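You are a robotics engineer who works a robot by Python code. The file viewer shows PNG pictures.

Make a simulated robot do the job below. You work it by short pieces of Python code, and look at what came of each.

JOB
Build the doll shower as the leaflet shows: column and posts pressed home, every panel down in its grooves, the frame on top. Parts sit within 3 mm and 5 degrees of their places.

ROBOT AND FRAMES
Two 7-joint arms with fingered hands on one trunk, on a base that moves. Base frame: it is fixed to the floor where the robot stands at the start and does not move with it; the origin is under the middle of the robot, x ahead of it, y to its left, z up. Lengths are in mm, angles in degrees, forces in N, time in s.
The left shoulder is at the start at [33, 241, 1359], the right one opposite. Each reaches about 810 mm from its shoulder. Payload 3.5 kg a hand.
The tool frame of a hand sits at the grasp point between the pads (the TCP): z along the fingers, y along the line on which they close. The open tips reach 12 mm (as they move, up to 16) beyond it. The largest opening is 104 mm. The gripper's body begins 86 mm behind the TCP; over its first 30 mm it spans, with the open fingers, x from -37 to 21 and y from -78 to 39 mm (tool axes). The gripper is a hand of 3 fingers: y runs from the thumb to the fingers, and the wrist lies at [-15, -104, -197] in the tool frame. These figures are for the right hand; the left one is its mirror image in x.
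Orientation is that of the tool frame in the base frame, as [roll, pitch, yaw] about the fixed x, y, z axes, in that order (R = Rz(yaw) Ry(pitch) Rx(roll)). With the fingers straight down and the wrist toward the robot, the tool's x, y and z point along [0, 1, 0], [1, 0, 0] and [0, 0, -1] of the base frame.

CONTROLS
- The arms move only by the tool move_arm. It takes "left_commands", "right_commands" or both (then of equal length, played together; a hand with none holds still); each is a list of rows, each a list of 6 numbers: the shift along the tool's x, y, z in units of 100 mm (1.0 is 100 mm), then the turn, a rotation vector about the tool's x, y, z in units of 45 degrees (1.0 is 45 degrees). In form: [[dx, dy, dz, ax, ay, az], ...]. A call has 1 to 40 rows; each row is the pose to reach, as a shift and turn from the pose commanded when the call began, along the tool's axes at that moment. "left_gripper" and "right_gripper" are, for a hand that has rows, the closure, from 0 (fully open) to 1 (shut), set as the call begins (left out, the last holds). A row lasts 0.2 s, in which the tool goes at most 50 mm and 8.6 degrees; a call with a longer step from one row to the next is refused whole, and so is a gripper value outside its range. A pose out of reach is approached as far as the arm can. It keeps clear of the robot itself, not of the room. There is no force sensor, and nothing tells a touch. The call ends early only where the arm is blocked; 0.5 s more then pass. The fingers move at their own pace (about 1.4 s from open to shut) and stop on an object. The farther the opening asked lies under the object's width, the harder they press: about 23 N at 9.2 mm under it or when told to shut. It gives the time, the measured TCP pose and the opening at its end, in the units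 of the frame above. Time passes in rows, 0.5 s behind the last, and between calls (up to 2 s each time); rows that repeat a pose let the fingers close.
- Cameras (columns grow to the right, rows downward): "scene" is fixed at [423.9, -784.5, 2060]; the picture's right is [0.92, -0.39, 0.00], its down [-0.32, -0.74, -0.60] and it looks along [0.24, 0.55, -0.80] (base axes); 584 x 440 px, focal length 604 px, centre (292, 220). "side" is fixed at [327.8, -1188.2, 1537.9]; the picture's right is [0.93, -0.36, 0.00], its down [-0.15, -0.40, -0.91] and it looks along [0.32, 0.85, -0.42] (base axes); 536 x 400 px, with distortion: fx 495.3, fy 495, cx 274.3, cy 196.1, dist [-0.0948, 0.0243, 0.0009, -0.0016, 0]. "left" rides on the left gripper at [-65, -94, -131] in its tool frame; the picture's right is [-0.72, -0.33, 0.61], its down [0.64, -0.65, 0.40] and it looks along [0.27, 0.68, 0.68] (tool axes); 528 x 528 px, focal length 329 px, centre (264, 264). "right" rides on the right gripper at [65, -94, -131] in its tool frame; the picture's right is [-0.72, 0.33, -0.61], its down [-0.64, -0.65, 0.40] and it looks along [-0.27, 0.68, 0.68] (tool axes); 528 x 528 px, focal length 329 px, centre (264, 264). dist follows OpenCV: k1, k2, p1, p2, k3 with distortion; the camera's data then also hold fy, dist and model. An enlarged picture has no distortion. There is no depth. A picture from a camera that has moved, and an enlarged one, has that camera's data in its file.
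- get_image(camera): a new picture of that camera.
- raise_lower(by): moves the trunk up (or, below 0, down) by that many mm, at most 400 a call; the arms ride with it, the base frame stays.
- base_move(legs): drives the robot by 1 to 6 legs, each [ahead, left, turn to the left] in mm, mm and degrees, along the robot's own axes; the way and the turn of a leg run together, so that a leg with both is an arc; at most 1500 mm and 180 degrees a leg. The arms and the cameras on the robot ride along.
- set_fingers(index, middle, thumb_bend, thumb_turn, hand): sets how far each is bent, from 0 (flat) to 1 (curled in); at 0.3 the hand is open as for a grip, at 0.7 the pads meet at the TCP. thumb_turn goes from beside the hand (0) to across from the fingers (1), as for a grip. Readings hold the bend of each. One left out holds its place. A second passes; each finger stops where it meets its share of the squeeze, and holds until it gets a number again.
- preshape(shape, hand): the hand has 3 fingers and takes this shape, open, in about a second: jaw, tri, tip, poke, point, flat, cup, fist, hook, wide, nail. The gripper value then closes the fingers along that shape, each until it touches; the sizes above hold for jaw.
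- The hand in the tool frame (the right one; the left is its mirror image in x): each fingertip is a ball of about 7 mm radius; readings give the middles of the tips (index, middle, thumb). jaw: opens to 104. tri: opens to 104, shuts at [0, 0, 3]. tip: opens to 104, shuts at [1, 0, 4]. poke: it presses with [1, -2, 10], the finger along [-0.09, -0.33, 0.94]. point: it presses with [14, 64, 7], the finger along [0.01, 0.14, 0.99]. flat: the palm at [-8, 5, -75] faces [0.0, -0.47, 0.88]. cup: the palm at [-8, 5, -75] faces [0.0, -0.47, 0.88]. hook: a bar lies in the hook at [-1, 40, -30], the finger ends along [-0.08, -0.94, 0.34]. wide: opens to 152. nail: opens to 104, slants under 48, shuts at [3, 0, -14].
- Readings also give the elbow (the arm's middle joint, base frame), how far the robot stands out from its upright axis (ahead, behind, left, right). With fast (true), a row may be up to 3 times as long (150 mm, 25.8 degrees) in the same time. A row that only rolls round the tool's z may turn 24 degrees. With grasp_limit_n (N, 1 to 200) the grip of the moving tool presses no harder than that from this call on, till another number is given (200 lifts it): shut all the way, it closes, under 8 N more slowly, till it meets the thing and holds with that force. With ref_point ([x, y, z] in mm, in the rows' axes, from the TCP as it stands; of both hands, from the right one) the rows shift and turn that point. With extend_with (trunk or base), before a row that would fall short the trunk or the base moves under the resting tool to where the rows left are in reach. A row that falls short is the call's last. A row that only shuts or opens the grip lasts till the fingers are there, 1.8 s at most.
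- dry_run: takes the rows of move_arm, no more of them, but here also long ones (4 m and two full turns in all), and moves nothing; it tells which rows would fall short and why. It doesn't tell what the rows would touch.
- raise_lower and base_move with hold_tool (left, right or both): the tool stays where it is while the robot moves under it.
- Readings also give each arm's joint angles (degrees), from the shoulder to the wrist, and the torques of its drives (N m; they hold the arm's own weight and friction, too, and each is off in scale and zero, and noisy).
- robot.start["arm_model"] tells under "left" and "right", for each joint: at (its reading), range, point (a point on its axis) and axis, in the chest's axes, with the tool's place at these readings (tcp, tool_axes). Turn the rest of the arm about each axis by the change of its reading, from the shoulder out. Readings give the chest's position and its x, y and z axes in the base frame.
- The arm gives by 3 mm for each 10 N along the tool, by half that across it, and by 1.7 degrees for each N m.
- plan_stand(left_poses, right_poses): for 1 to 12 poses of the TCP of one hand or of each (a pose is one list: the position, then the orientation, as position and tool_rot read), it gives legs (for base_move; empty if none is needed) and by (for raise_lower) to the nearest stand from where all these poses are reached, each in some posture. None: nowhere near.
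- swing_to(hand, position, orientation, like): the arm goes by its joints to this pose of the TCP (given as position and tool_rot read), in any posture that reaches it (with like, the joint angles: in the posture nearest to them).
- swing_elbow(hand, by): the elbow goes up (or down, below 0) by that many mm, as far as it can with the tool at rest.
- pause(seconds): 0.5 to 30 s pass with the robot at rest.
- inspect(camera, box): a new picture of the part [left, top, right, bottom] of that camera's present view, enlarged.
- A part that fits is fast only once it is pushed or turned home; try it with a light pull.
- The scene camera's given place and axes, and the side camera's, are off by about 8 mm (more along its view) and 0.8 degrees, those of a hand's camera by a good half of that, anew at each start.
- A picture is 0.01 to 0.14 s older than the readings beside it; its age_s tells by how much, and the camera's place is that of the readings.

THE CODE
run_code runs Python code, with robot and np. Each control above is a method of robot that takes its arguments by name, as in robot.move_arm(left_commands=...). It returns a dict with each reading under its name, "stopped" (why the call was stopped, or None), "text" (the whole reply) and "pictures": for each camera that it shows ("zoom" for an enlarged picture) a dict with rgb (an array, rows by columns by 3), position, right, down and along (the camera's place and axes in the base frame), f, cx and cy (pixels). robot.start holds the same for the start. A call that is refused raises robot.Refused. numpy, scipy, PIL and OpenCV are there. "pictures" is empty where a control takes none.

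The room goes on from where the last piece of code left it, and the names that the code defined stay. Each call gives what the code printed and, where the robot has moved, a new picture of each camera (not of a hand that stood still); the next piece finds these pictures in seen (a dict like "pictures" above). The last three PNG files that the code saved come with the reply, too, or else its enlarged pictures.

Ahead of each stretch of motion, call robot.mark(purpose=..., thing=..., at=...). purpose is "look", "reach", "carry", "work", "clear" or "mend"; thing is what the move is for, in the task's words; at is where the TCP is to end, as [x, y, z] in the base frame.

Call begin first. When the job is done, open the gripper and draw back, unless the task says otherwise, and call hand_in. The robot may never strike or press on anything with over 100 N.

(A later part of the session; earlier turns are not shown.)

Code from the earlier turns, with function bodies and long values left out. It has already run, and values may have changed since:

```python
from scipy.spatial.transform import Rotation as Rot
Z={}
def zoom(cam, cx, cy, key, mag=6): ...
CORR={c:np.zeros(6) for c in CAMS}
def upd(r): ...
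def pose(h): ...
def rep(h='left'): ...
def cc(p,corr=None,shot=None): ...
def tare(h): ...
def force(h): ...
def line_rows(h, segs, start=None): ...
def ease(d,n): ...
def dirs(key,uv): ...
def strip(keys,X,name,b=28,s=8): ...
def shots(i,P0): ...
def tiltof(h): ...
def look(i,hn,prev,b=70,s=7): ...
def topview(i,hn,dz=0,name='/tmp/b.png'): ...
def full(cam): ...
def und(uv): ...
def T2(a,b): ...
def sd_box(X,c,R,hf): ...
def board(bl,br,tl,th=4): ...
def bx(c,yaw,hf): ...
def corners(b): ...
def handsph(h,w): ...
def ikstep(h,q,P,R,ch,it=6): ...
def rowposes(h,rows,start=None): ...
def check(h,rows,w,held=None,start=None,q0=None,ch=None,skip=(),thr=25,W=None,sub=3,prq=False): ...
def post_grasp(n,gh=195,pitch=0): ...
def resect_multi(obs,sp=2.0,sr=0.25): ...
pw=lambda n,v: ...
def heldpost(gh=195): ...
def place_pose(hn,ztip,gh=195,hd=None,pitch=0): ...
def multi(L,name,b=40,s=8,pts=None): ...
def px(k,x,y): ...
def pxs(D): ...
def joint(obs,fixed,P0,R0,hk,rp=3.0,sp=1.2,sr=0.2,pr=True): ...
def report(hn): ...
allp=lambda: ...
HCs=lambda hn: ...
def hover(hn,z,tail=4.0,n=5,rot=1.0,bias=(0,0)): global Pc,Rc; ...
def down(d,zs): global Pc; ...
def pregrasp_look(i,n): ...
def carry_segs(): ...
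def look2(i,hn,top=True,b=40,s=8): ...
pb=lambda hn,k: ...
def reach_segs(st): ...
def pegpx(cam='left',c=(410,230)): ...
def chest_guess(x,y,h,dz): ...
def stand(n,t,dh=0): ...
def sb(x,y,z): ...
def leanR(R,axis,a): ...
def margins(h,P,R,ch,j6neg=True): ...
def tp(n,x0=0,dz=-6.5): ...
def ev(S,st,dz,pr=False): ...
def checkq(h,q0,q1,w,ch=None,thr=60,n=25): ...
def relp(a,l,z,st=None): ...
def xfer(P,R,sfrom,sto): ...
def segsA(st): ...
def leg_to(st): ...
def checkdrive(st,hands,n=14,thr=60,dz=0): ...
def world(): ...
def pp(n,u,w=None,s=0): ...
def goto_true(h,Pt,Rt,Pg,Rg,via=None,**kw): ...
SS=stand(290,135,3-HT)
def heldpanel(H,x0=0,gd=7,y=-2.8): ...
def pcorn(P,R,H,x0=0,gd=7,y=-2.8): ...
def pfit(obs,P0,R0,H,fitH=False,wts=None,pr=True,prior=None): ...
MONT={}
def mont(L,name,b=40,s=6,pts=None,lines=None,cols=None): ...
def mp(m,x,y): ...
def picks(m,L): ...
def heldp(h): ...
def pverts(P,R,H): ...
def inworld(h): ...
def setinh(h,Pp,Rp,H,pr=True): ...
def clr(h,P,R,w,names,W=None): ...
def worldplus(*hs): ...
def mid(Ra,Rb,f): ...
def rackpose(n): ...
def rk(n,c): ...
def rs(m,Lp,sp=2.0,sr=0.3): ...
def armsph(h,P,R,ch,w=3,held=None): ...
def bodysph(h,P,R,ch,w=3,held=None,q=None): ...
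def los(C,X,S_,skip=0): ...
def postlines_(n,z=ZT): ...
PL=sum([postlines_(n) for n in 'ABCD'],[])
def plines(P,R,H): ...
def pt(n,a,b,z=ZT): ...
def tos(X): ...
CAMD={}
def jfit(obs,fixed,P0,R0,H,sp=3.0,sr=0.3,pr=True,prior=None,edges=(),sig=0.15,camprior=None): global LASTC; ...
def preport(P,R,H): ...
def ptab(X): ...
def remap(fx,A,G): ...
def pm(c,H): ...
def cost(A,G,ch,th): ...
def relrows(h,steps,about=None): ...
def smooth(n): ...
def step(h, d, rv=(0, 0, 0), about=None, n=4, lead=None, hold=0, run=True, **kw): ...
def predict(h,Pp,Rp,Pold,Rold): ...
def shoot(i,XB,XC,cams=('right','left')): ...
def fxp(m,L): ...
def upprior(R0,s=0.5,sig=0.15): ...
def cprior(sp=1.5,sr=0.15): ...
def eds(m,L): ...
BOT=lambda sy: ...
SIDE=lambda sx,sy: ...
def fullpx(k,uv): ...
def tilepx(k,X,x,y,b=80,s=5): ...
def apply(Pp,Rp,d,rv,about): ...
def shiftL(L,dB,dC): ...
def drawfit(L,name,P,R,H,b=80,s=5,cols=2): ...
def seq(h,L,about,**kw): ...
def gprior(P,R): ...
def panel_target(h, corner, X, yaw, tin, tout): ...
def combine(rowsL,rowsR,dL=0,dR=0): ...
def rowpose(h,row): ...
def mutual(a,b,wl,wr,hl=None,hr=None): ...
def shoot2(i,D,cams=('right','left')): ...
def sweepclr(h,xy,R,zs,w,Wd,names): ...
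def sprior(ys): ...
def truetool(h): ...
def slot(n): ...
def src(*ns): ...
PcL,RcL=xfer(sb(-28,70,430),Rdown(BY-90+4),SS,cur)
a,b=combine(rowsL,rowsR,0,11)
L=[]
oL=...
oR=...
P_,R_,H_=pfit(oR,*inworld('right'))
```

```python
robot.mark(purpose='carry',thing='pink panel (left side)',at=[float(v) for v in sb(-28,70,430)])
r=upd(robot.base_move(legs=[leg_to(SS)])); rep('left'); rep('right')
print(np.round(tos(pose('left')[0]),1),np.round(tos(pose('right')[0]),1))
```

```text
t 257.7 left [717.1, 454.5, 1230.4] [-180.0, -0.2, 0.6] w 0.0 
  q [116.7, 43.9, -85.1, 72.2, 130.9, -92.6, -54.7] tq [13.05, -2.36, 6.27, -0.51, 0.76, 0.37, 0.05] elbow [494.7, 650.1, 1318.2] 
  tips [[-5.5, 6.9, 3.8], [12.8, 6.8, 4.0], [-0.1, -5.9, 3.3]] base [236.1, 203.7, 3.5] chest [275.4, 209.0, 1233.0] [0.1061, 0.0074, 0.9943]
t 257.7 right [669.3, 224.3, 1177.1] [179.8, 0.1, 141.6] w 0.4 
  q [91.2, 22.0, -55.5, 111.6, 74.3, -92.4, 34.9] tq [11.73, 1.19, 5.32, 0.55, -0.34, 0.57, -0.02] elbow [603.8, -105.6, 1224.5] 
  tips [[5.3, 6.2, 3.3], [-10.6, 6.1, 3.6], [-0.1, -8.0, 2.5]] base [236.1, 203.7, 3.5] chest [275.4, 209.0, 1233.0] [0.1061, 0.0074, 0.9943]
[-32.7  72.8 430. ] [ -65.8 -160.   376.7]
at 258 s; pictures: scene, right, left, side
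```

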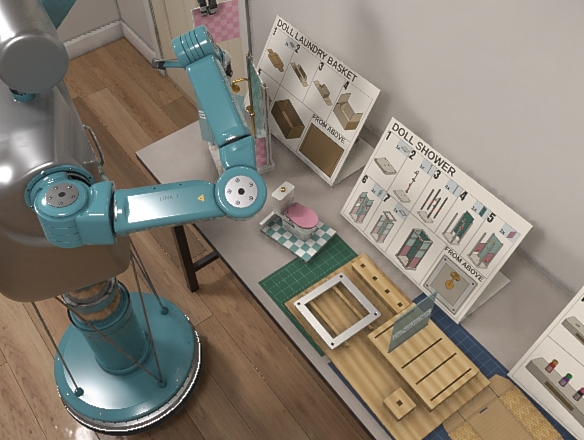

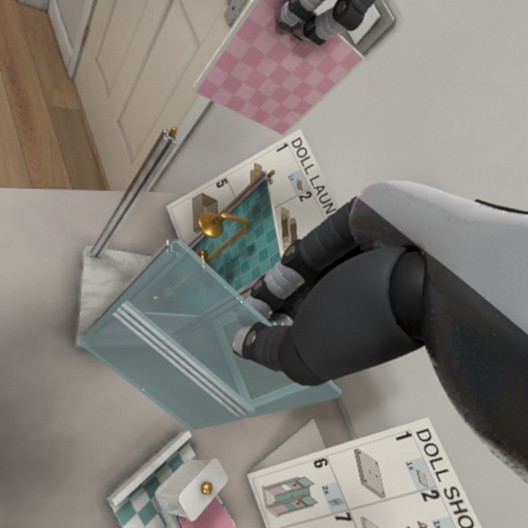

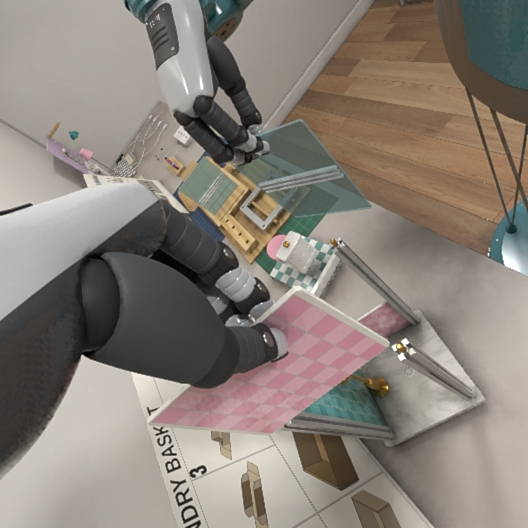

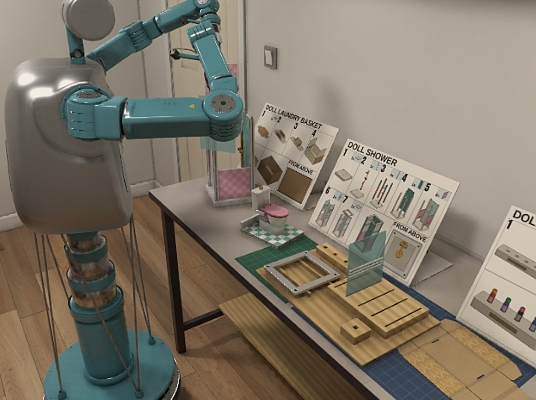

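```python
Pp,Rp,H=inworld('left')
L=shoot2(103,{'A':sb(-64,64,282),'B':sb(64,64,282),'f':Pp+Rp@[-60,0,0],'b':Pp+Rp@[60,0,0]},cams=('left','right'))
mont(L,'/tmp/a.png',b=130,s=1.5,cols=4) if False else None
def mont_i(L,name,b,s,cols,**kw): mont(L,name,b=b,s=s,cols=cols,**kw)
mont(L,'/tmp/a.png',b=100,s=2,cols=4,lines=PL)
```

```text
at 258 s; pictures: a.png
```

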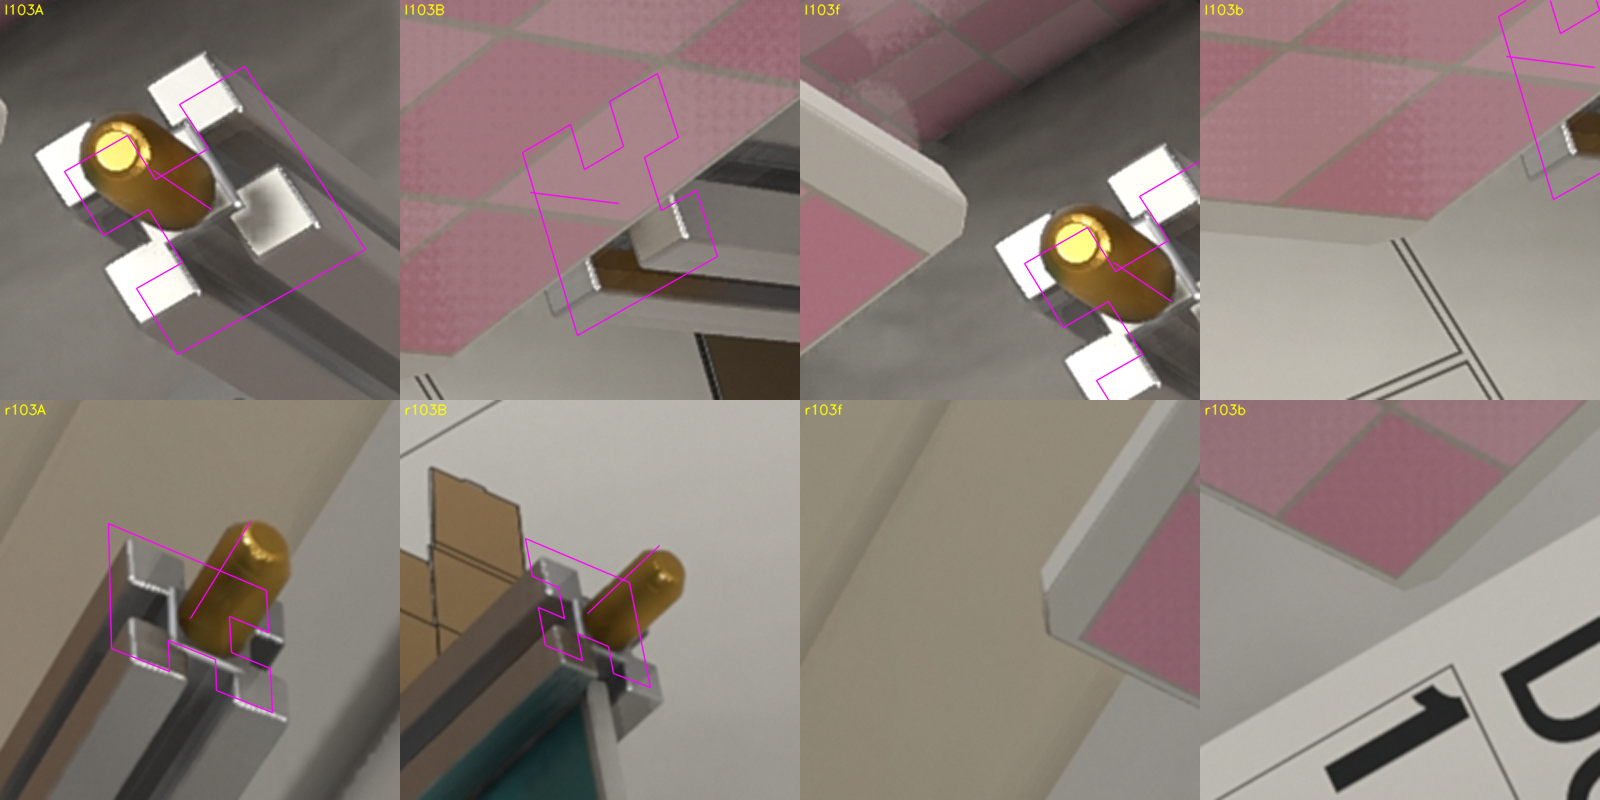

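```python
fx=fxp('a',[('A',7,-7,35,156),('A',-7,-7,206,53),('A',-7,7,318,225),('A',7,7,141,321),('A',-2,-7,149,89),('A',7,2,106,268),('A',7,-2,69,206),('A',-7,-2,241,109),('A',-2,7,257,255),('A',2,7,199,293),
 ('B',7,7,553,316),('B',-7,7,688,238),('B',2,7,599,290),
 ('A',-7,7,128,540),('A',-7,-7,132,660),('A',7,-7,286,718),('A',-2,-7,184,680),('A',-7,2,131,581),('A',7,2,283,641),
 ('B',-7,7,541,557),('B',7,-7,662,699)])
o=picks('a',[((-1,1,'b','s'),966,203),((-1,1,'b','e'),963,233),((-1,-1,'b','s'),944,166),((1,1,'b','e'),1408,234),((1,1,'b','s'),1375,246),
 ((-1,-1,'b','s'),1046,603),((-1,-1,'b','e'),1049,633),((-1,1,'b','s'),1041,575),((1,-1,'b','e'),1408,590),((1,-1,'b','s'),1440,579)])
P_,R_=jfit(o,fx,Pp,Rp,H,prior=upprior(Rp,3)); preport(P_,R_,H)
drawfit(L,'/tmp/b.png',P_,R_,H,b=65,s=3,cols=4)
```

```text
panel res [[0.3, -0.1], [-0.4, -0.1], [0.1, 0.1], [0.2, -0.0], [-0.4, 0.1], [-0.3, -0.1], [0.4, -0.1], [-0.2, 0.2], [0.1, -0.2], [-0.2, 0.3]]
fixed rms 0.16 [(3, [0.0, 0.4]), (6, [0.1, 0.4]), (8, [0.1, 0.3])] edges []
 cam left [ 2.46  2.92  1.4   0.04  0.61 -0.44]
 cam right [-0.87  1.57 -1.29 -0.01 -0.14  0.14]
  corner -1 bottom [-66.24  72.91 331.02] top [-62.42  67.89 440.03]
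  corner 1 bottom [ 53.18  84.14 327.35] top [ 57.    79.12 436.36]
  up [ 2.   -2.63] yaw 5.37
at 258 s; pictures: b.png
```

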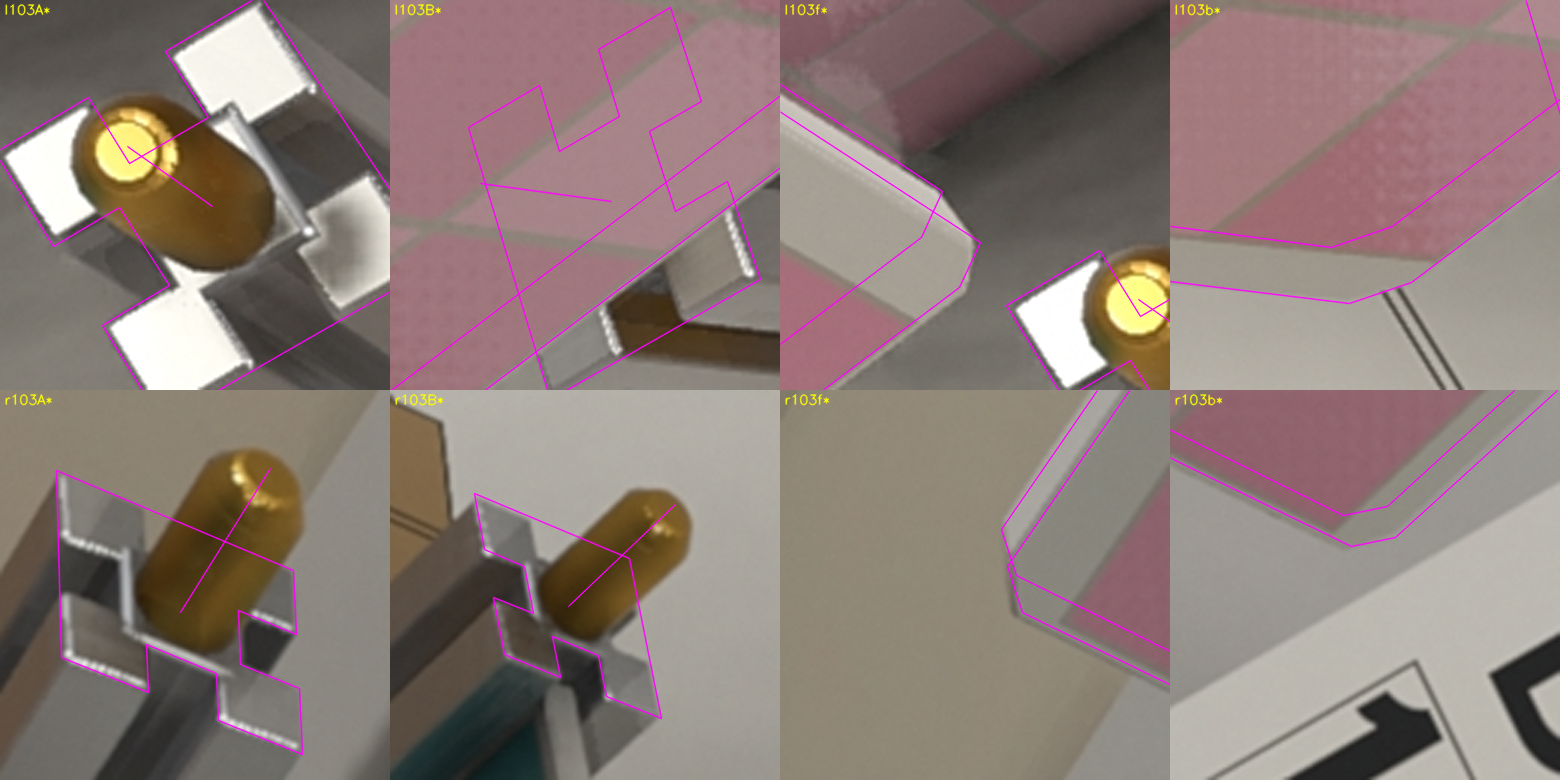

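```python
setinh('left',P_,R_,H)
Pt,Rt,Pp,Rp=panel_target('left',1,sb(52.5,68.3,300),-4,5,0.3); print(np.round(tos(Pt),1)); preport(Pp,Rp,H)
rows=line_rows('left',[([(Pt,Rt)],dict(v=10,w=3))]); print(len(rows))
check('left',rows,2,heldp('left'),thr=14,W=worldplus('right'))
robot.mark(purpose='carry',thing='second pink side panel',at=[float(v) for v in np.round(Pt)])
upd(robot.move_arm(left_commands=rows)); rep('left')
L=shoot2(104,{'A':sb(-64,64,282),'B':sb(64,64,282),'f':Pp+Rp@[-60,0,0],'b':Pp+Rp@[60,0,0]},cams=('left','right'))
def recam(L):
    # pictures with the last fitted camera offsets, for centring the crops
    for k,_ in L:
        p=dict(cc(Z[k])); d=CAMD[Z[k]['cam']]; Q=Rot.from_rotvec(np.radians(d[3:])).as_matrix(); p['position']=p['position']+d[:3]
        for a_ in('right','down','along'): p[a_]=Q@p[a_]
        p['cam']='fit'; Z[k+'+']=p
    return [(k+'+',X) for k,X in L]
def montc(L,name,b=65,s=3,cols=4,**kw):
    mont(recam(L),name,b=b,s=s,cols=cols,**kw); org,T_,s_,c_=MONT[name[5]]; MONT[name[5]]=([(k[:-1],x,y) for k,x,y in org],T_,s_,c_)
montc(L,'/tmp/a.png',b=80,s=2.5) if False else montc(L,'/tmp/a.png',b=100,s=2)
```

```text
in tool: bottom [ 26.17  -3.8  100.96] top [29.99  1.49 -8.05] rot [2.79 1.98 1.09]
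[-27.8  75.  407.5]
  corner -1 bottom [-66.76  76.58 310.46] top [-57.3   75.35 419.24]
  corner 1 bottom [ 52.5  68.3 300. ] top [ 61.95  67.07 408.78]
  up [ 4.96 -0.65] yaw -3.97
6
check 6 rows: pegB/held 12@6 | q end [113.  40. -85.  63. 134. -99. -66.] err 0.0
t 259.4 left [724.4, 454.6, 1208.8] [177.8, 3.2, -8.5] w 0.0 
  q [112.2, 39.5, -84.1, 63.1, 133.4, -99.6, -65.1] tq [14.52, -1.66, 5.95, -0.54, 0.76, 0.07, 0.02] elbow [510.6, 635.1, 1303.9] 
  tips [[-5.5, 6.9, 3.8], [12.8, 6.8, 4.0], [-0.1, -5.9, 3.3]] base [236.1, 203.2, 3.6] chest [276.7, 207.1, 1232.7] [0.1065, 0.0063, 0.9943]
at 259 s; pictures: scene, left, side, a.png
```

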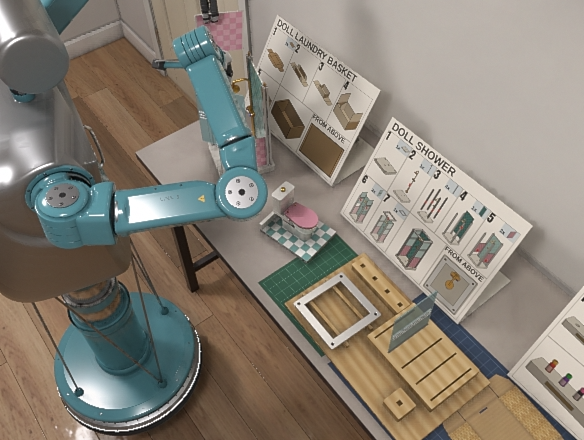

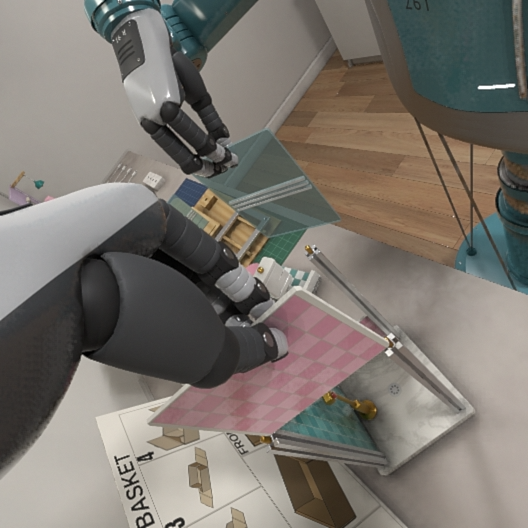

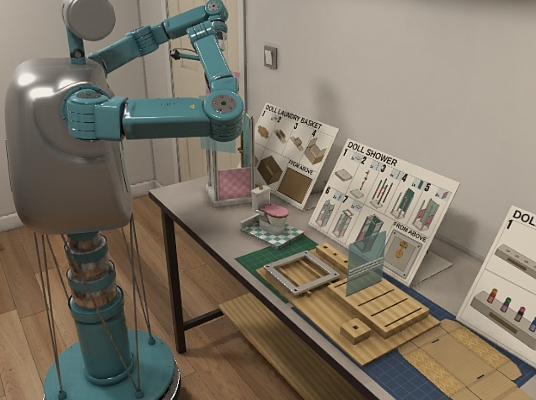

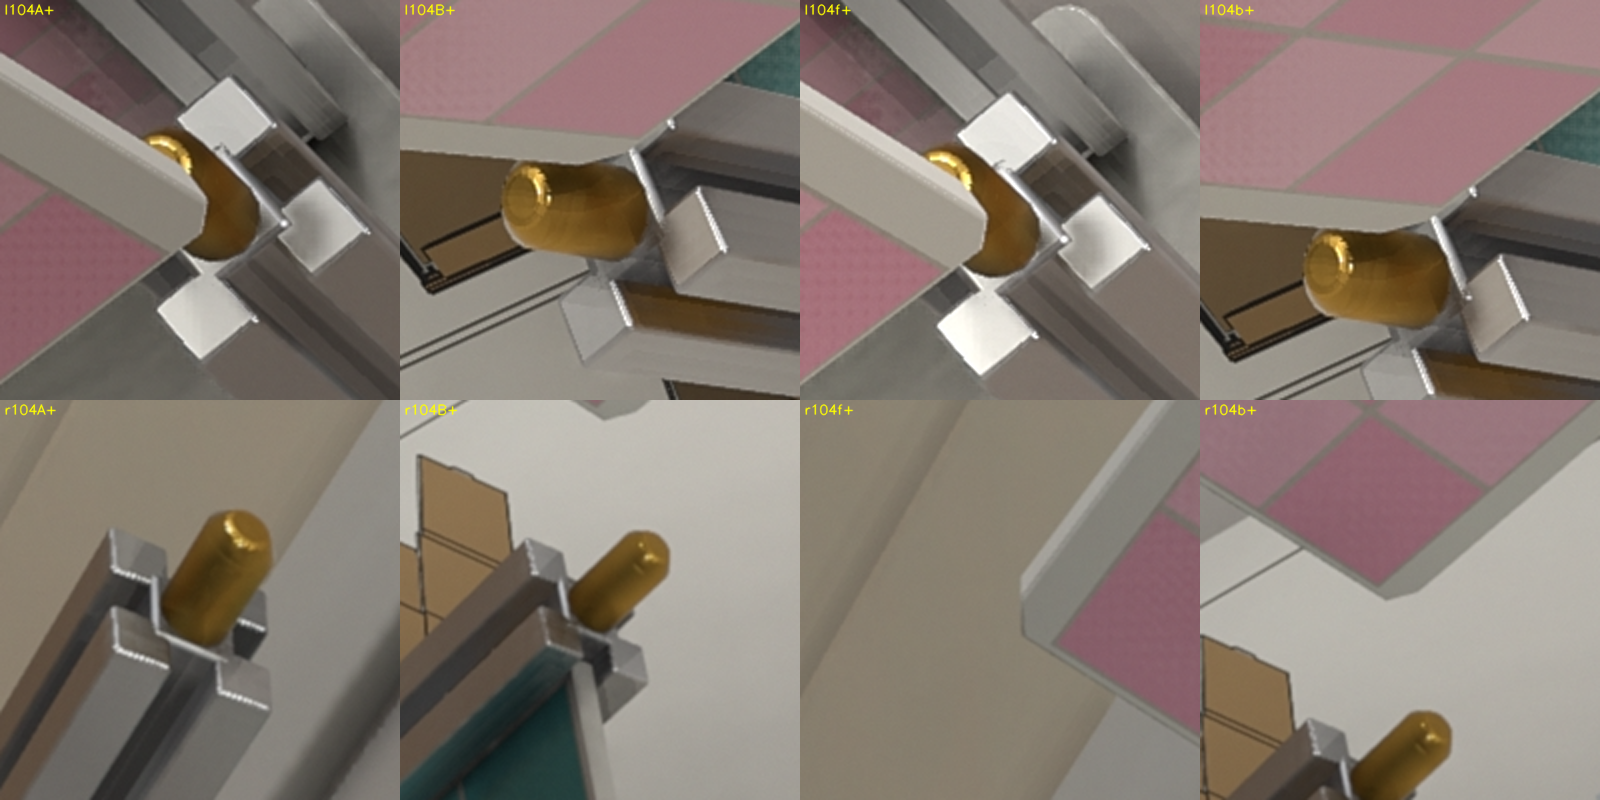

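```python
fx=fxp('a',[('A',-7,-7,230,76),('A',-2,-7,179,120),('A',-7,-2,276,126),('A',-7,2,318,179),('A',-7,7,366,229),('A',-2,7,312,272),('A',2,7,257,320),('A',7,7,201,360),('A',7,2,157,311),
('B',-7,2,698,187),('B',-7,7,727,251),('B',2,7,632,325),('B',7,7,586,365),('B',7,2,558,300),('B',-7,-2,673,128),
('A',-7,7,111,528),('A',-7,2,112,568),('A',-7,-2,112,606),('A',-7,-7,113,651),('A',-2,-7,168,669),('A',2,-7,218,692),('A',7,-7,270,711),('A',7,2,266,633),
('B',-7,7,527,538),('B',7,-7,648,678),('B',-7,-7,545,645),('B',-7,-2,538,608),('B',-7,2,532,573)])
o=picks('a',[((-1,1,'b','s'),988,218),((-1,1,'b','e'),983,250),((-1,-1,'b','s'),968,180),((1,1,'b','s'),1385,233),((1,1,'b','e'),1420,221),
((-1,1,'b','s'),1021,577),((-1,-1,'b','s'),1023,606),((-1,-1,'b','e'),1024,635),((1,-1,'b','e'),1387,600),((1,-1,'b','s'),1420,591)])
P_,R_=jfit(o,fx,Pp,Rp,H,prior=upprior(Rp,1)); preport(P_,R_,H)
```

```text
panel res [[0.3, -0.1], [-0.3, -0.2], [-0.0, 0.2], [-0.3, 0.2], [0.2, 0.0], [-0.2, 0.4], [-0.4, -0.4], [0.3, -0.1], [0.3, -0.2], [-0.2, 0.4]]
fixed rms 0.16 [(1, [-0.3, -0.1]), (5, [-0.1, 0.3]), (24, [-0.2, 0.5]), (25, [0.1, -0.4])] edges []
 cam left [ 1.27  2.04  0.3   0.02  0.42 -0.32]
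 cam right [-2.38  2.46 -0.8  -0.1  -0.19 -0.13]
  corner -1 bottom [-66.3   76.18 310.47] top [-56.83  74.17 419.24]
  corner 1 bottom [ 53.    68.6  299.95] top [ 62.46  66.59 408.72]
  up [ 4.97 -1.06] yaw -3.64
at 259 s; pictures: none, as the robot has not moved
```

```python
Pp,Rp=P_,R_; setinh('left',Pp,Rp,H)
Cc=Pp+Rp@np.array([60,0,0.]); tare('left')
robot.mark(purpose='carry',thing='second pink side panel',at=[float(v) for v in np.round(sb(-30,64,101))])
yw=(0,0,-1.0)
S1=[((0,0,-4),(0,0,-.3)),((0.2,0,-12),(0,0,-.7)),((0.7,0,-20),yw),((1.3,0,-24.2),yw),((4.1,0,-24.6),yw),((6.7,-0.8,-24.6),yw),((7.3,-2.6,-24.6),yw),((7.7,-4.7,-24.6),yw),((8.3,-6.8,-24.6),yw),((9.1,-8.6,-24.6),yw),((10.1,-9.8,-24.6),yw)]
seq('left',S1,Cc); force('left')
Pp,Rp=apply(Pp,Rp,(6.5,-4.6,-24.6),(0,0,-1),Cc)
L=shoot2(105,{'A':sb(-64,64,282),'B':sb(64,64,282),'f':Pp+Rp@[-60,0,0],'b':Pp+Rp@[60,0,0]},cams=('left','right'))
montc(L,'/tmp/a.png',b=100,s=2)
```

```text
in tool: bottom [ 24.51  -4.56 101.92] top [28.03  0.83 -7.09] rot [2.85 1.81 1.25]
t 261.8 moved [  8.3  -7.4 -25.3] now [-17.1  66.  383.1] tips [[-5.8, 6.9, 4.3], [12.8, 6.8, 4.0], [-0.1, -5.9, 3.3]]
  force on the world ~ [ 0.4 -0.7 -0.6] res [-0.4  0.4  0.2 -0.   0.1  0.   0. ]
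at 262 s; pictures: scene, left, side, a.png
```

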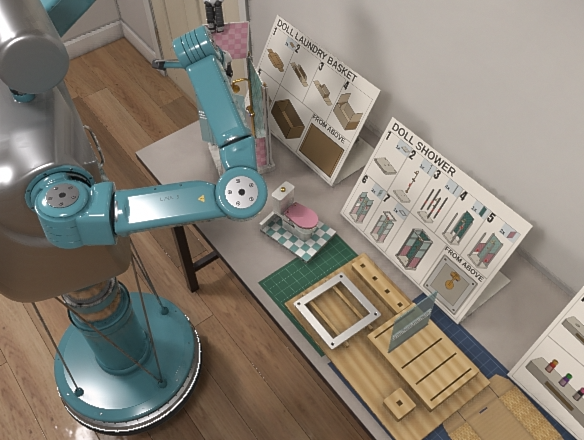

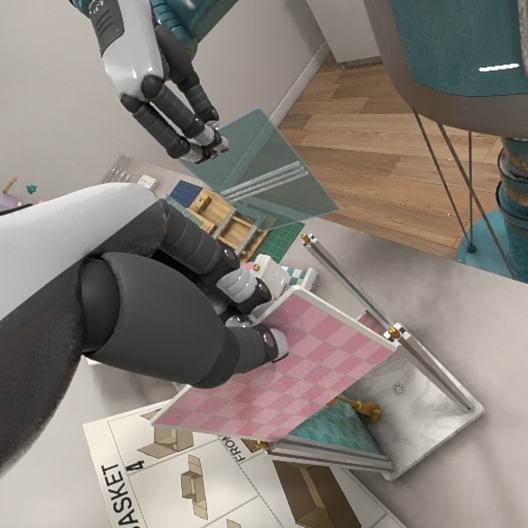

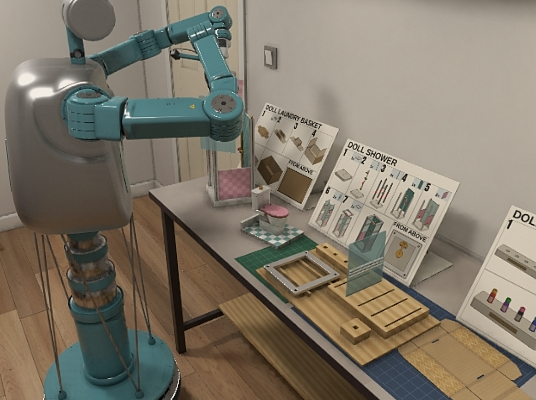

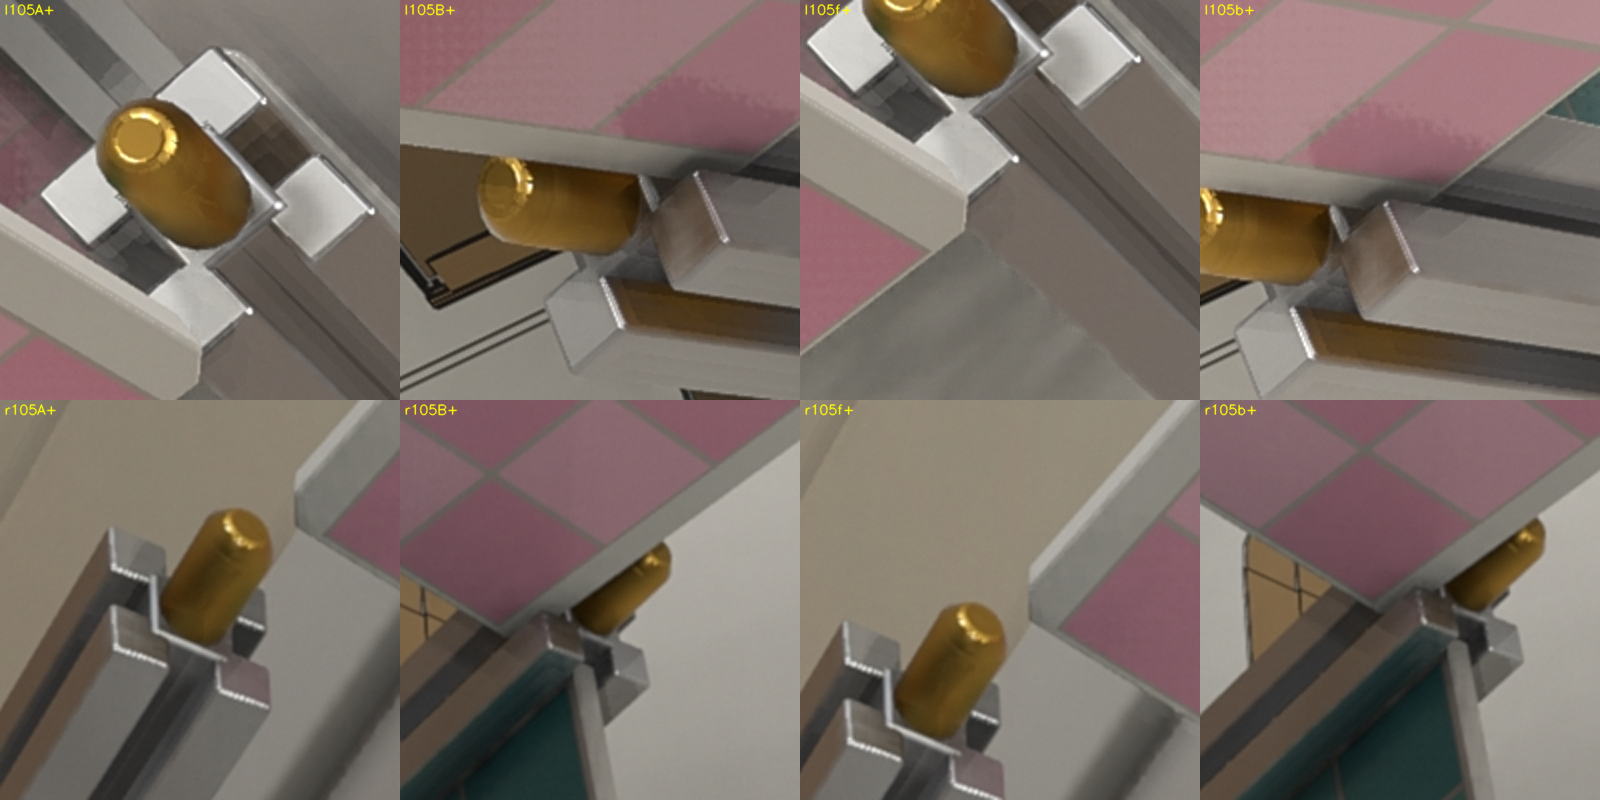

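```python
fx=fxp('a',[('A',-7,-7,217,46),('A',-7,-2,266,101),('A',-7,2,317,155),('A',-7,7,375,211),('A',-2,7,314,260),('A',2,7,252,311),('A',7,-7,41,197),('A',7,-2,89,249),
('B',-7,2,697,171),('B',-7,7,728,241),('B',2,7,624,328),('B',7,7,575,375),('B',7,2,545,305),
('A',-7,7,110,527),('A',-7,2,111,567),('A',-7,-2,111,605),('A',-7,-7,112,650),('A',-2,-7,167,668),('A',2,-7,217,691),('A',7,-7,269,710),('A',7,2,265,632),
('B',7,-7,649,679),('B',-7,-7,546,649),('B',-7,-2,541,613)])
o=picks('a',[((-1,1,'b','s'),966,196),((-1,1,'b','e'),965,227),((-1,1,'b','s'),1029,570),((-1,-1,'b','s'),1030,592),((-1,-1,'b','e'),1030,619)])
e=eds('a',[(SIDE(1,1),410,145),(SIDE(1,1),600,170),(BOT(1),1500,143),(BOT(1),1590,77),(BOT(-1),410,586),(BOT(-1),490,629),(SIDE(1,-1),790,449),(SIDE(1,-1),660,538)])
P_,R_=jfit(o,fx,Pp,Rp,H,prior=upprior(Rp,3),edges=e); preport(P_,R_,H)
drawfit(L,'/tmp/b.png',P_,R_,H,b=65,s=3,cols=4)
```

```text
panel res [[0.3, -0.0], [-0.4, -0.0], [-0.3, 0.0], [-0.5, -0.1], [0.3, -0.1]]
fixed rms 0.19 [(12, [-0.0, -0.4]), (21, [-0.2, 0.6]), (22, [0.1, -0.5]), (23, [-0.1, -0.5])] edges [ 0.24  0.11  0.07 -0.08  0.35 -0.21  0.   -0.55]
 cam left [ 0.5   2.73 -2.03 -0.17  0.23 -0.31]
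 cam right [-1.46  0.87 -0.96  0.1  -0.07  0.01]
  corner -1 bottom [-59.11  73.43 287.18] top [-46.91  68.85 395.6 ]
  corner 1 bottom [ 59.69  63.53 273.39] top [ 71.89  58.96 381.81]
  up [ 6.4 -2.4] yaw -4.76
Traceback (most recent call last):
  File "code284", line 8, in <module>
    drawfit(L,'/tmp/b.png',P_,R_,H,b=65,s=3,cols=4)
    ~~~~~~~^^^^^^^^^^^^^^^^^^^^^^^^^^^^^^^^^^^^^^^^
  File "code222", line 5, in drawfit
    q=dict(LASTC[k]); q['cam']='fit'; Z[k+'*']=q
           ~~~~~^^^
KeyError: 'r105b'
at 262 s; pictures: none, as the robot has not moved
```

```python
Pp,Rp=P_,R_; Cc=Pp+Rp@np.array([60,0,0.])
seq('left',[((0,0,0),(0,-0.3,1.0)),((0,0,0),(0,-1.0,2.8)),((0,0,0),(0,-1.7,4.1)),((0,0,0),(0,-1.95,4.45))],Cc)
Pp,Rp=apply(Pp,Rp,(0,0,0),(0,-1.95,4.45),Cc); preport(Pp,Rp,H)
L=shoot2(106,{'A':sb(-61,64,283),'B':sb(61,64,280)},cams=('left','right'))
montc(L,'/tmp/a.png',b=100,s=4,cols=2)
```

```text
t 262.9 moved [-2.7 -6.3 -2.8] now [-19.8  59.7 380.3] tips [[-5.8, 6.9, 4.3], [12.8, 6.8, 4.0], [-0.1, -5.9, 3.3]]
  corner -1 bottom [-59.92  64.16 283.12] top [-51.09  60.41 391.9 ]
  corner 1 bottom [ 59.69  63.53 273.39] top [ 68.51  59.77 382.17]
  up [ 4.63 -1.97] yaw -0.3
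at 263 s; pictures: scene, left, side, a.png
```

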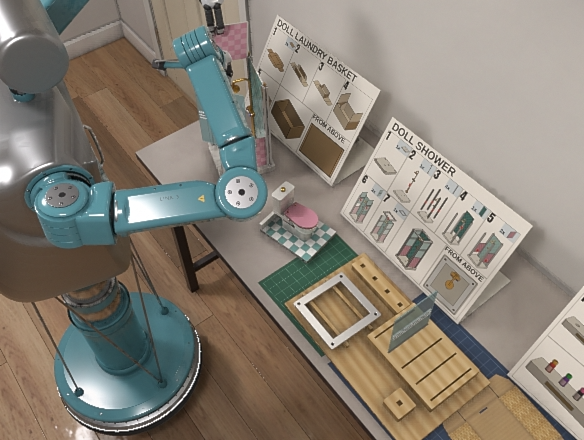

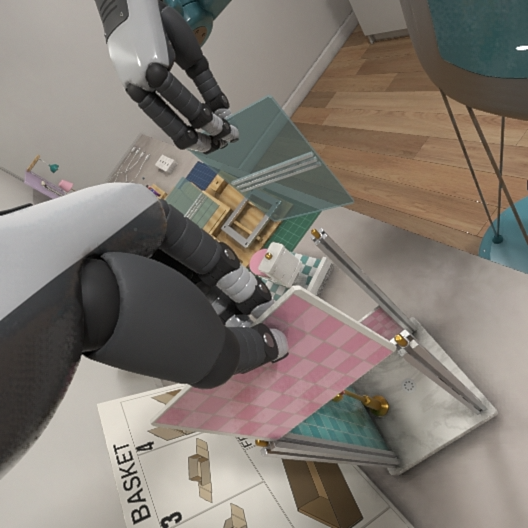

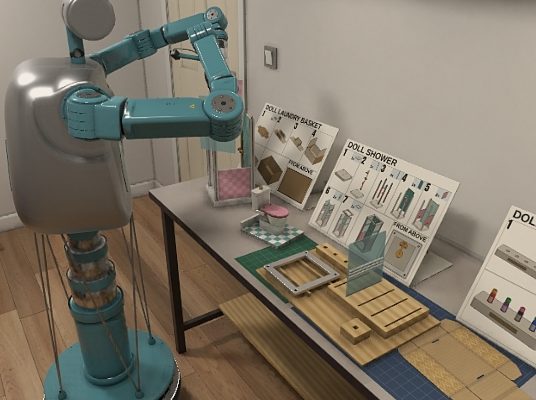

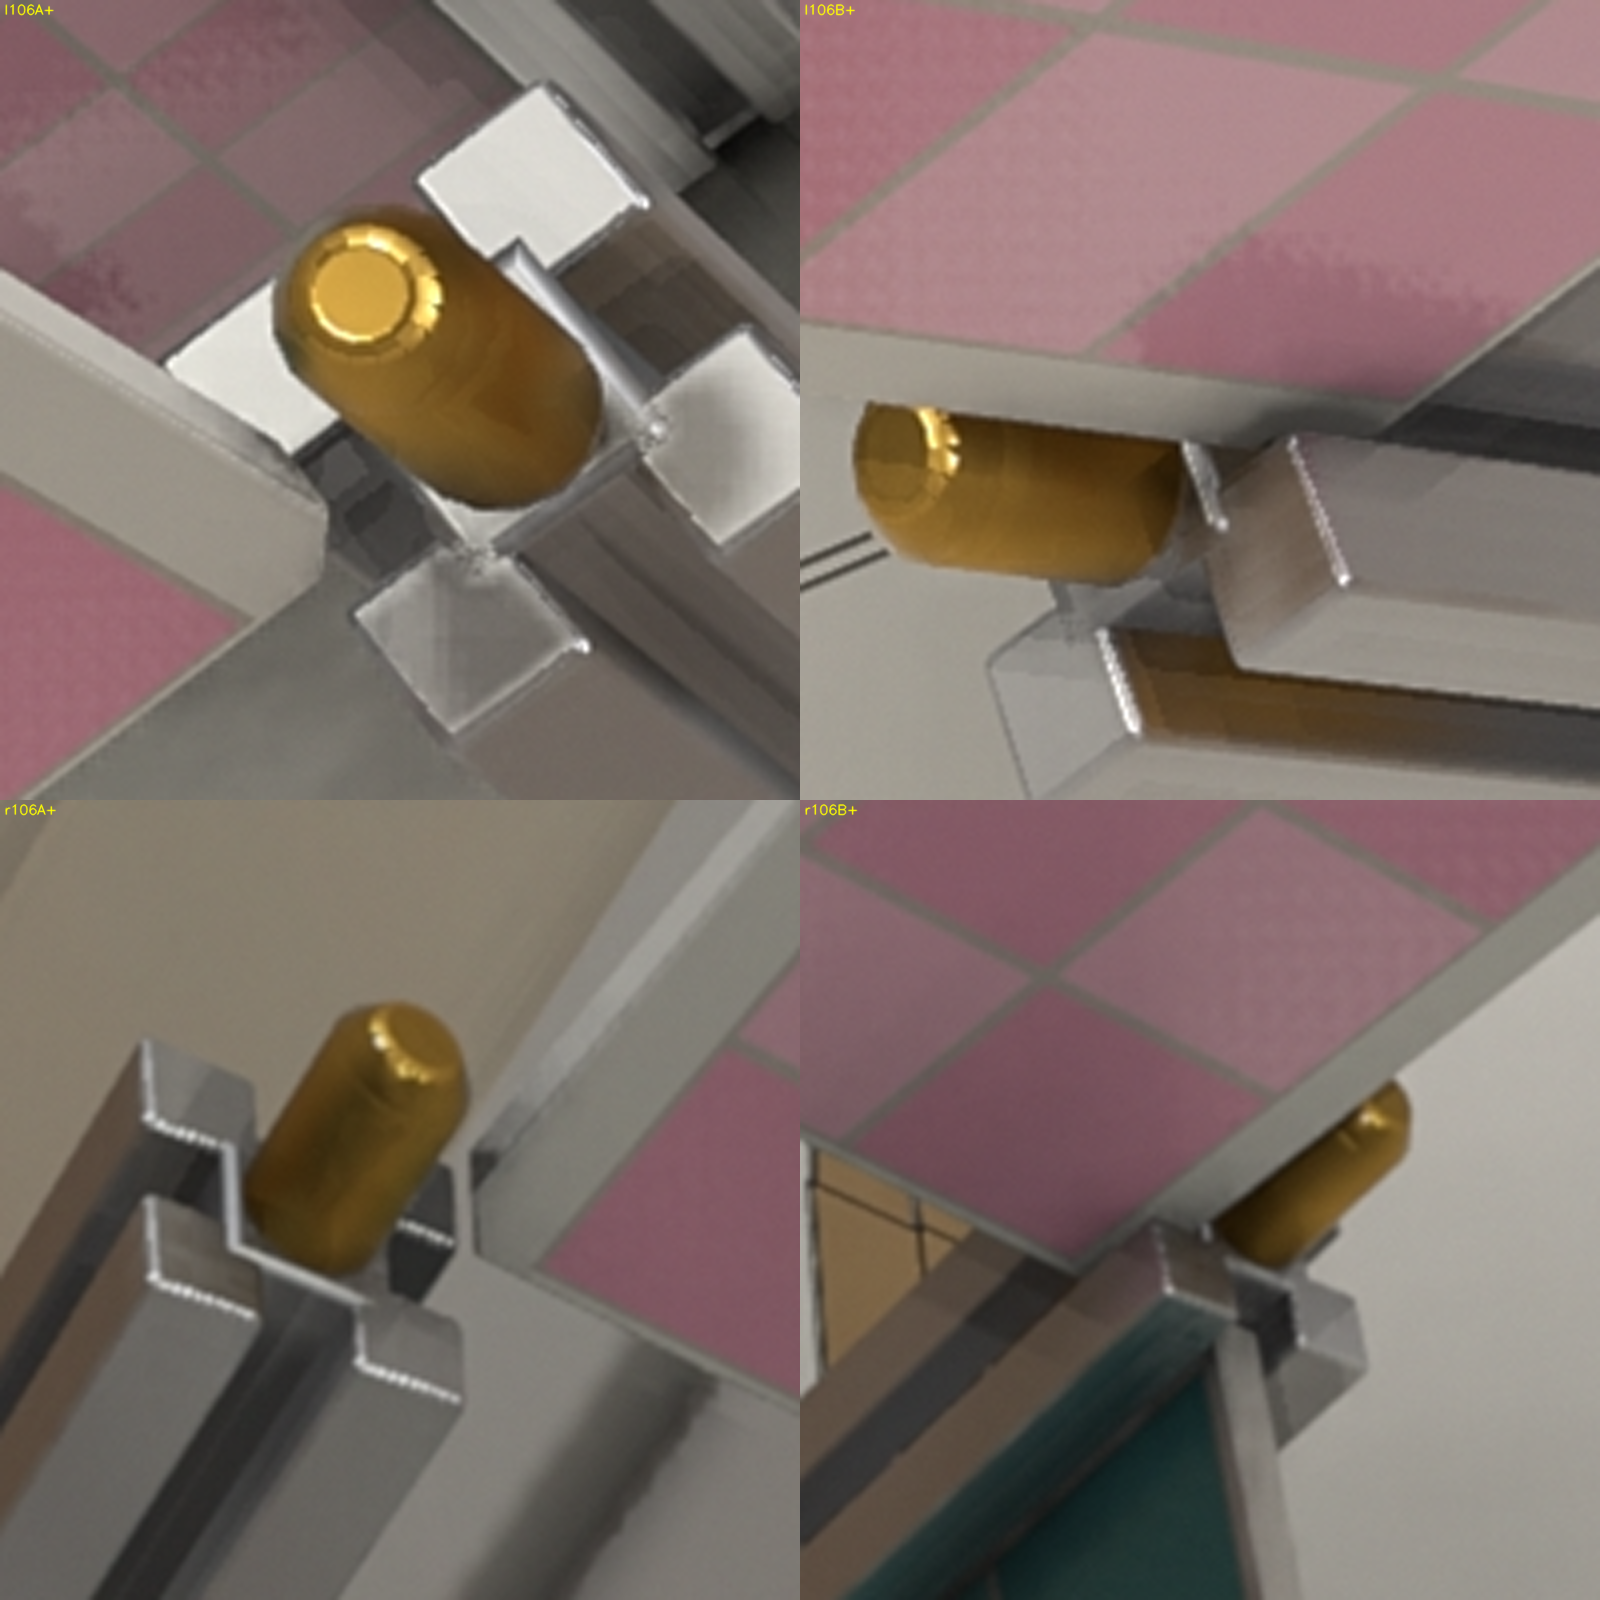

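```python
fx=fxp('a',[('A',-7,-7,543,79),('A',-2,-7,414,181),('A',-7,-2,651,204),('A',-7,2,750,324),('A',-2,7,722,549),('A',2,7,592,647),('A',7,7,452,736),('A',7,2,351,615),('A',7,-7,162,364),
('B',-7,2,1294,434),('B',-7,7,1349,585),('B',-2,7,1240,666),('B',2,7,1138,736),('B',7,2,986,664),
('A',-7,7,143,1038),('A',-7,2,144,1120),('A',-7,-2,144,1195),('A',-7,-7,148,1282),('A',-2,-7,258,1320),('A',2,-7,357,1365),('A',7,-7,463,1402),('A',7,2,455,1245),
('B',7,-7,1366,1368),('B',-7,-7,1165,1297),('B',-7,-2,1154,1221)])
o=picks('a',[((-1,1,'b','s'),327,512),((-1,1,'b','e'),324,573),((-1,1,'b','s'),470,1155),((-1,-1,'b','s'),474,1198),((-1,-1,'b','e'),476,1252)])
e=eds('a',[(SIDE(1,1),810,396),(SIDE(1,1),1180,440),(BOT(1),1420,395),(BOT(1),1590,274),(BOT(1),40,793),(BOT(-1),810,1143),(BOT(-1),1050,1265),(BOT(-1),790,1400),(SIDE(1,-1),1590,922),(SIDE(1,-1),1400,1068),(SIDE(-1,1),10,336),(SIDE(-1,-1),10,277),(SIDE(-1,1),740,815)])
P_,R_=jfit(o,fx,Pp,Rp,H,prior=upprior(Rp,3),edges=e); preport(P_,R_,H)
drawfit(L,'/tmp/b.png',P_,R_,H,b=80,s=5,cols=2)
```

```text
panel res [[0.3, 0.1], [-0.4, 0.1], [-0.3, -0.1], [-0.4, -0.0], [0.4, -0.1]]
fixed rms 0.12 [(6, [0.1, 0.3]), (23, [-0.0, -0.4])] edges [ 0.32  0.25  0.02 -0.17 -0.21 -0.06  0.01 -0.09 -0.11 -0.34 -0.33  0.07  0.09]
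 cam left [-1.32  2.57 -2.15 -0.2   0.1  -0.27]
 cam right [-1.6   1.53 -1.8   0.09 -0.17 -0.01]
  corner -1 bottom [-59.3   64.72 282.85] top [-50.82  61.71 391.68]
  corner 1 bottom [ 60.34  63.68 273.5 ] top [ 68.81  60.67 382.33]
  up [ 4.45 -1.58] yaw -0.5
at 263 s; pictures: b.png
```

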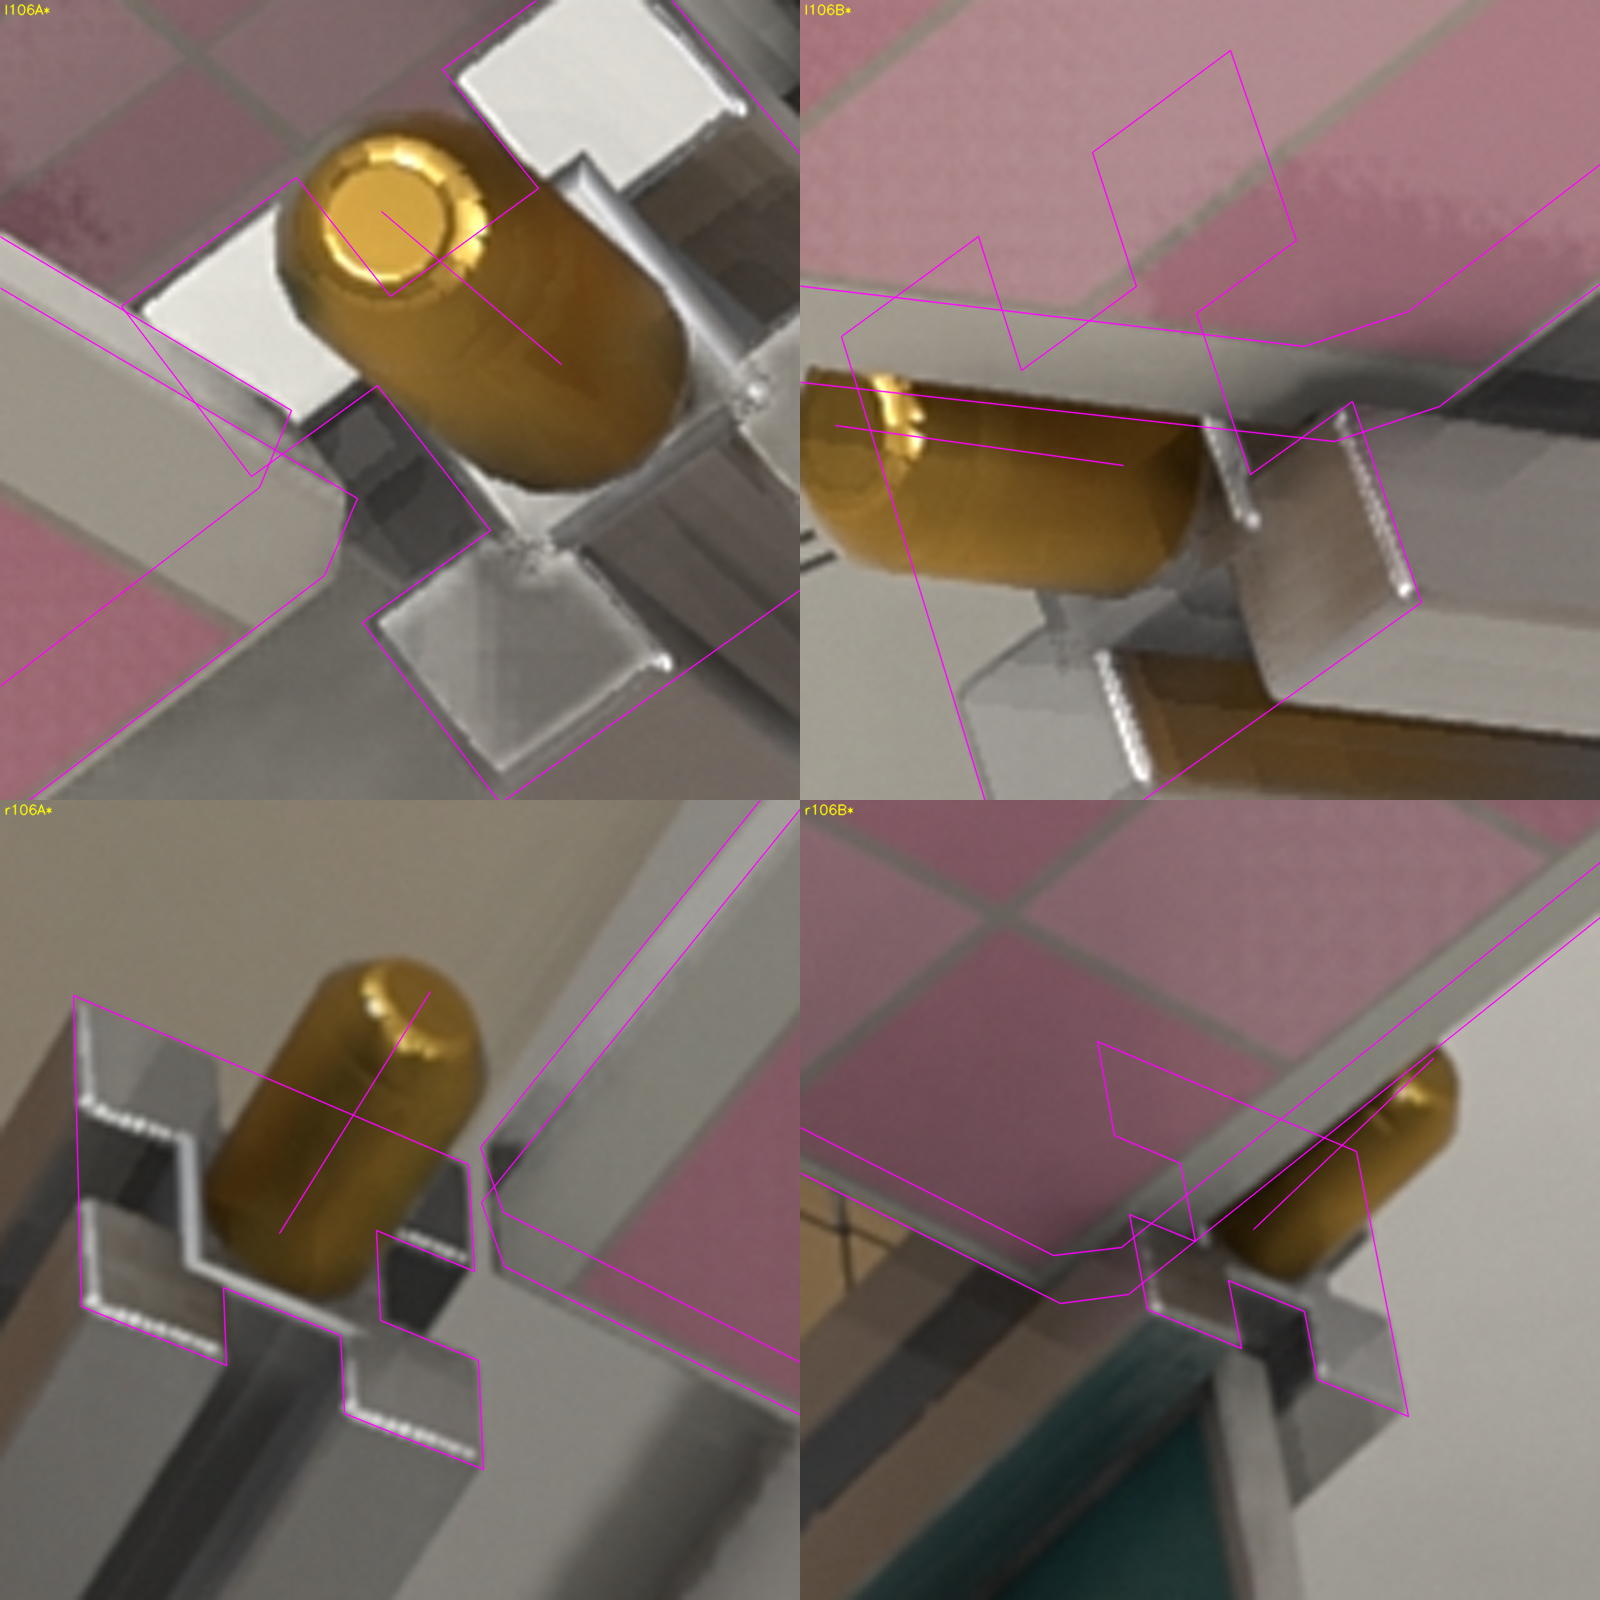

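```python
Pp,Rp=P_,R_; Cc=Pp+Rp@np.array([60,0,0.]); tare('left')
seq('left',[((0,0,0),(0,-0.4,0.28)),((0,0,0),(0,-1.2,0.33)),((0,0,-0.3),(0,-2.1,0.33)),((0,0,-0.6),(0,-2.6,0.33))],Cc); force('left')
Pp,Rp=apply(Pp,Rp,(0,0,-0.6),(0,-2.6,0.33),Cc); preport(Pp,Rp,H)
L=shoot2(107,{'A':sb(-61,64,281),'B':sb(61,64,280)},cams=('left','right'))
montc(L,'/tmp/a.png',b=100,s=4,cols=2)
```

```text
t 264.0 moved [-5.6 -0.8 -4. ] now [-25.4  58.9 376.3] tips [[-5.5, 6.7, 3.8], [11.4, 7.2, 3.6], [-0.3, -7.3, 3.3]]
  force on the world ~ [ 0.1 -0.5 -0.5] res [-0.6  0.1  0.3 -0.2  0.   0.   0.1]
  corner -1 bottom [-59.6   64.03 276.81] top [-56.05  61.05 385.91]
  corner 1 bottom [ 60.34  63.68 272.9 ] top [ 63.88  60.71 382.01]
  up [ 1.86 -1.56] yaw -0.17
at 264 s; pictures: scene, left, side, a.png
```

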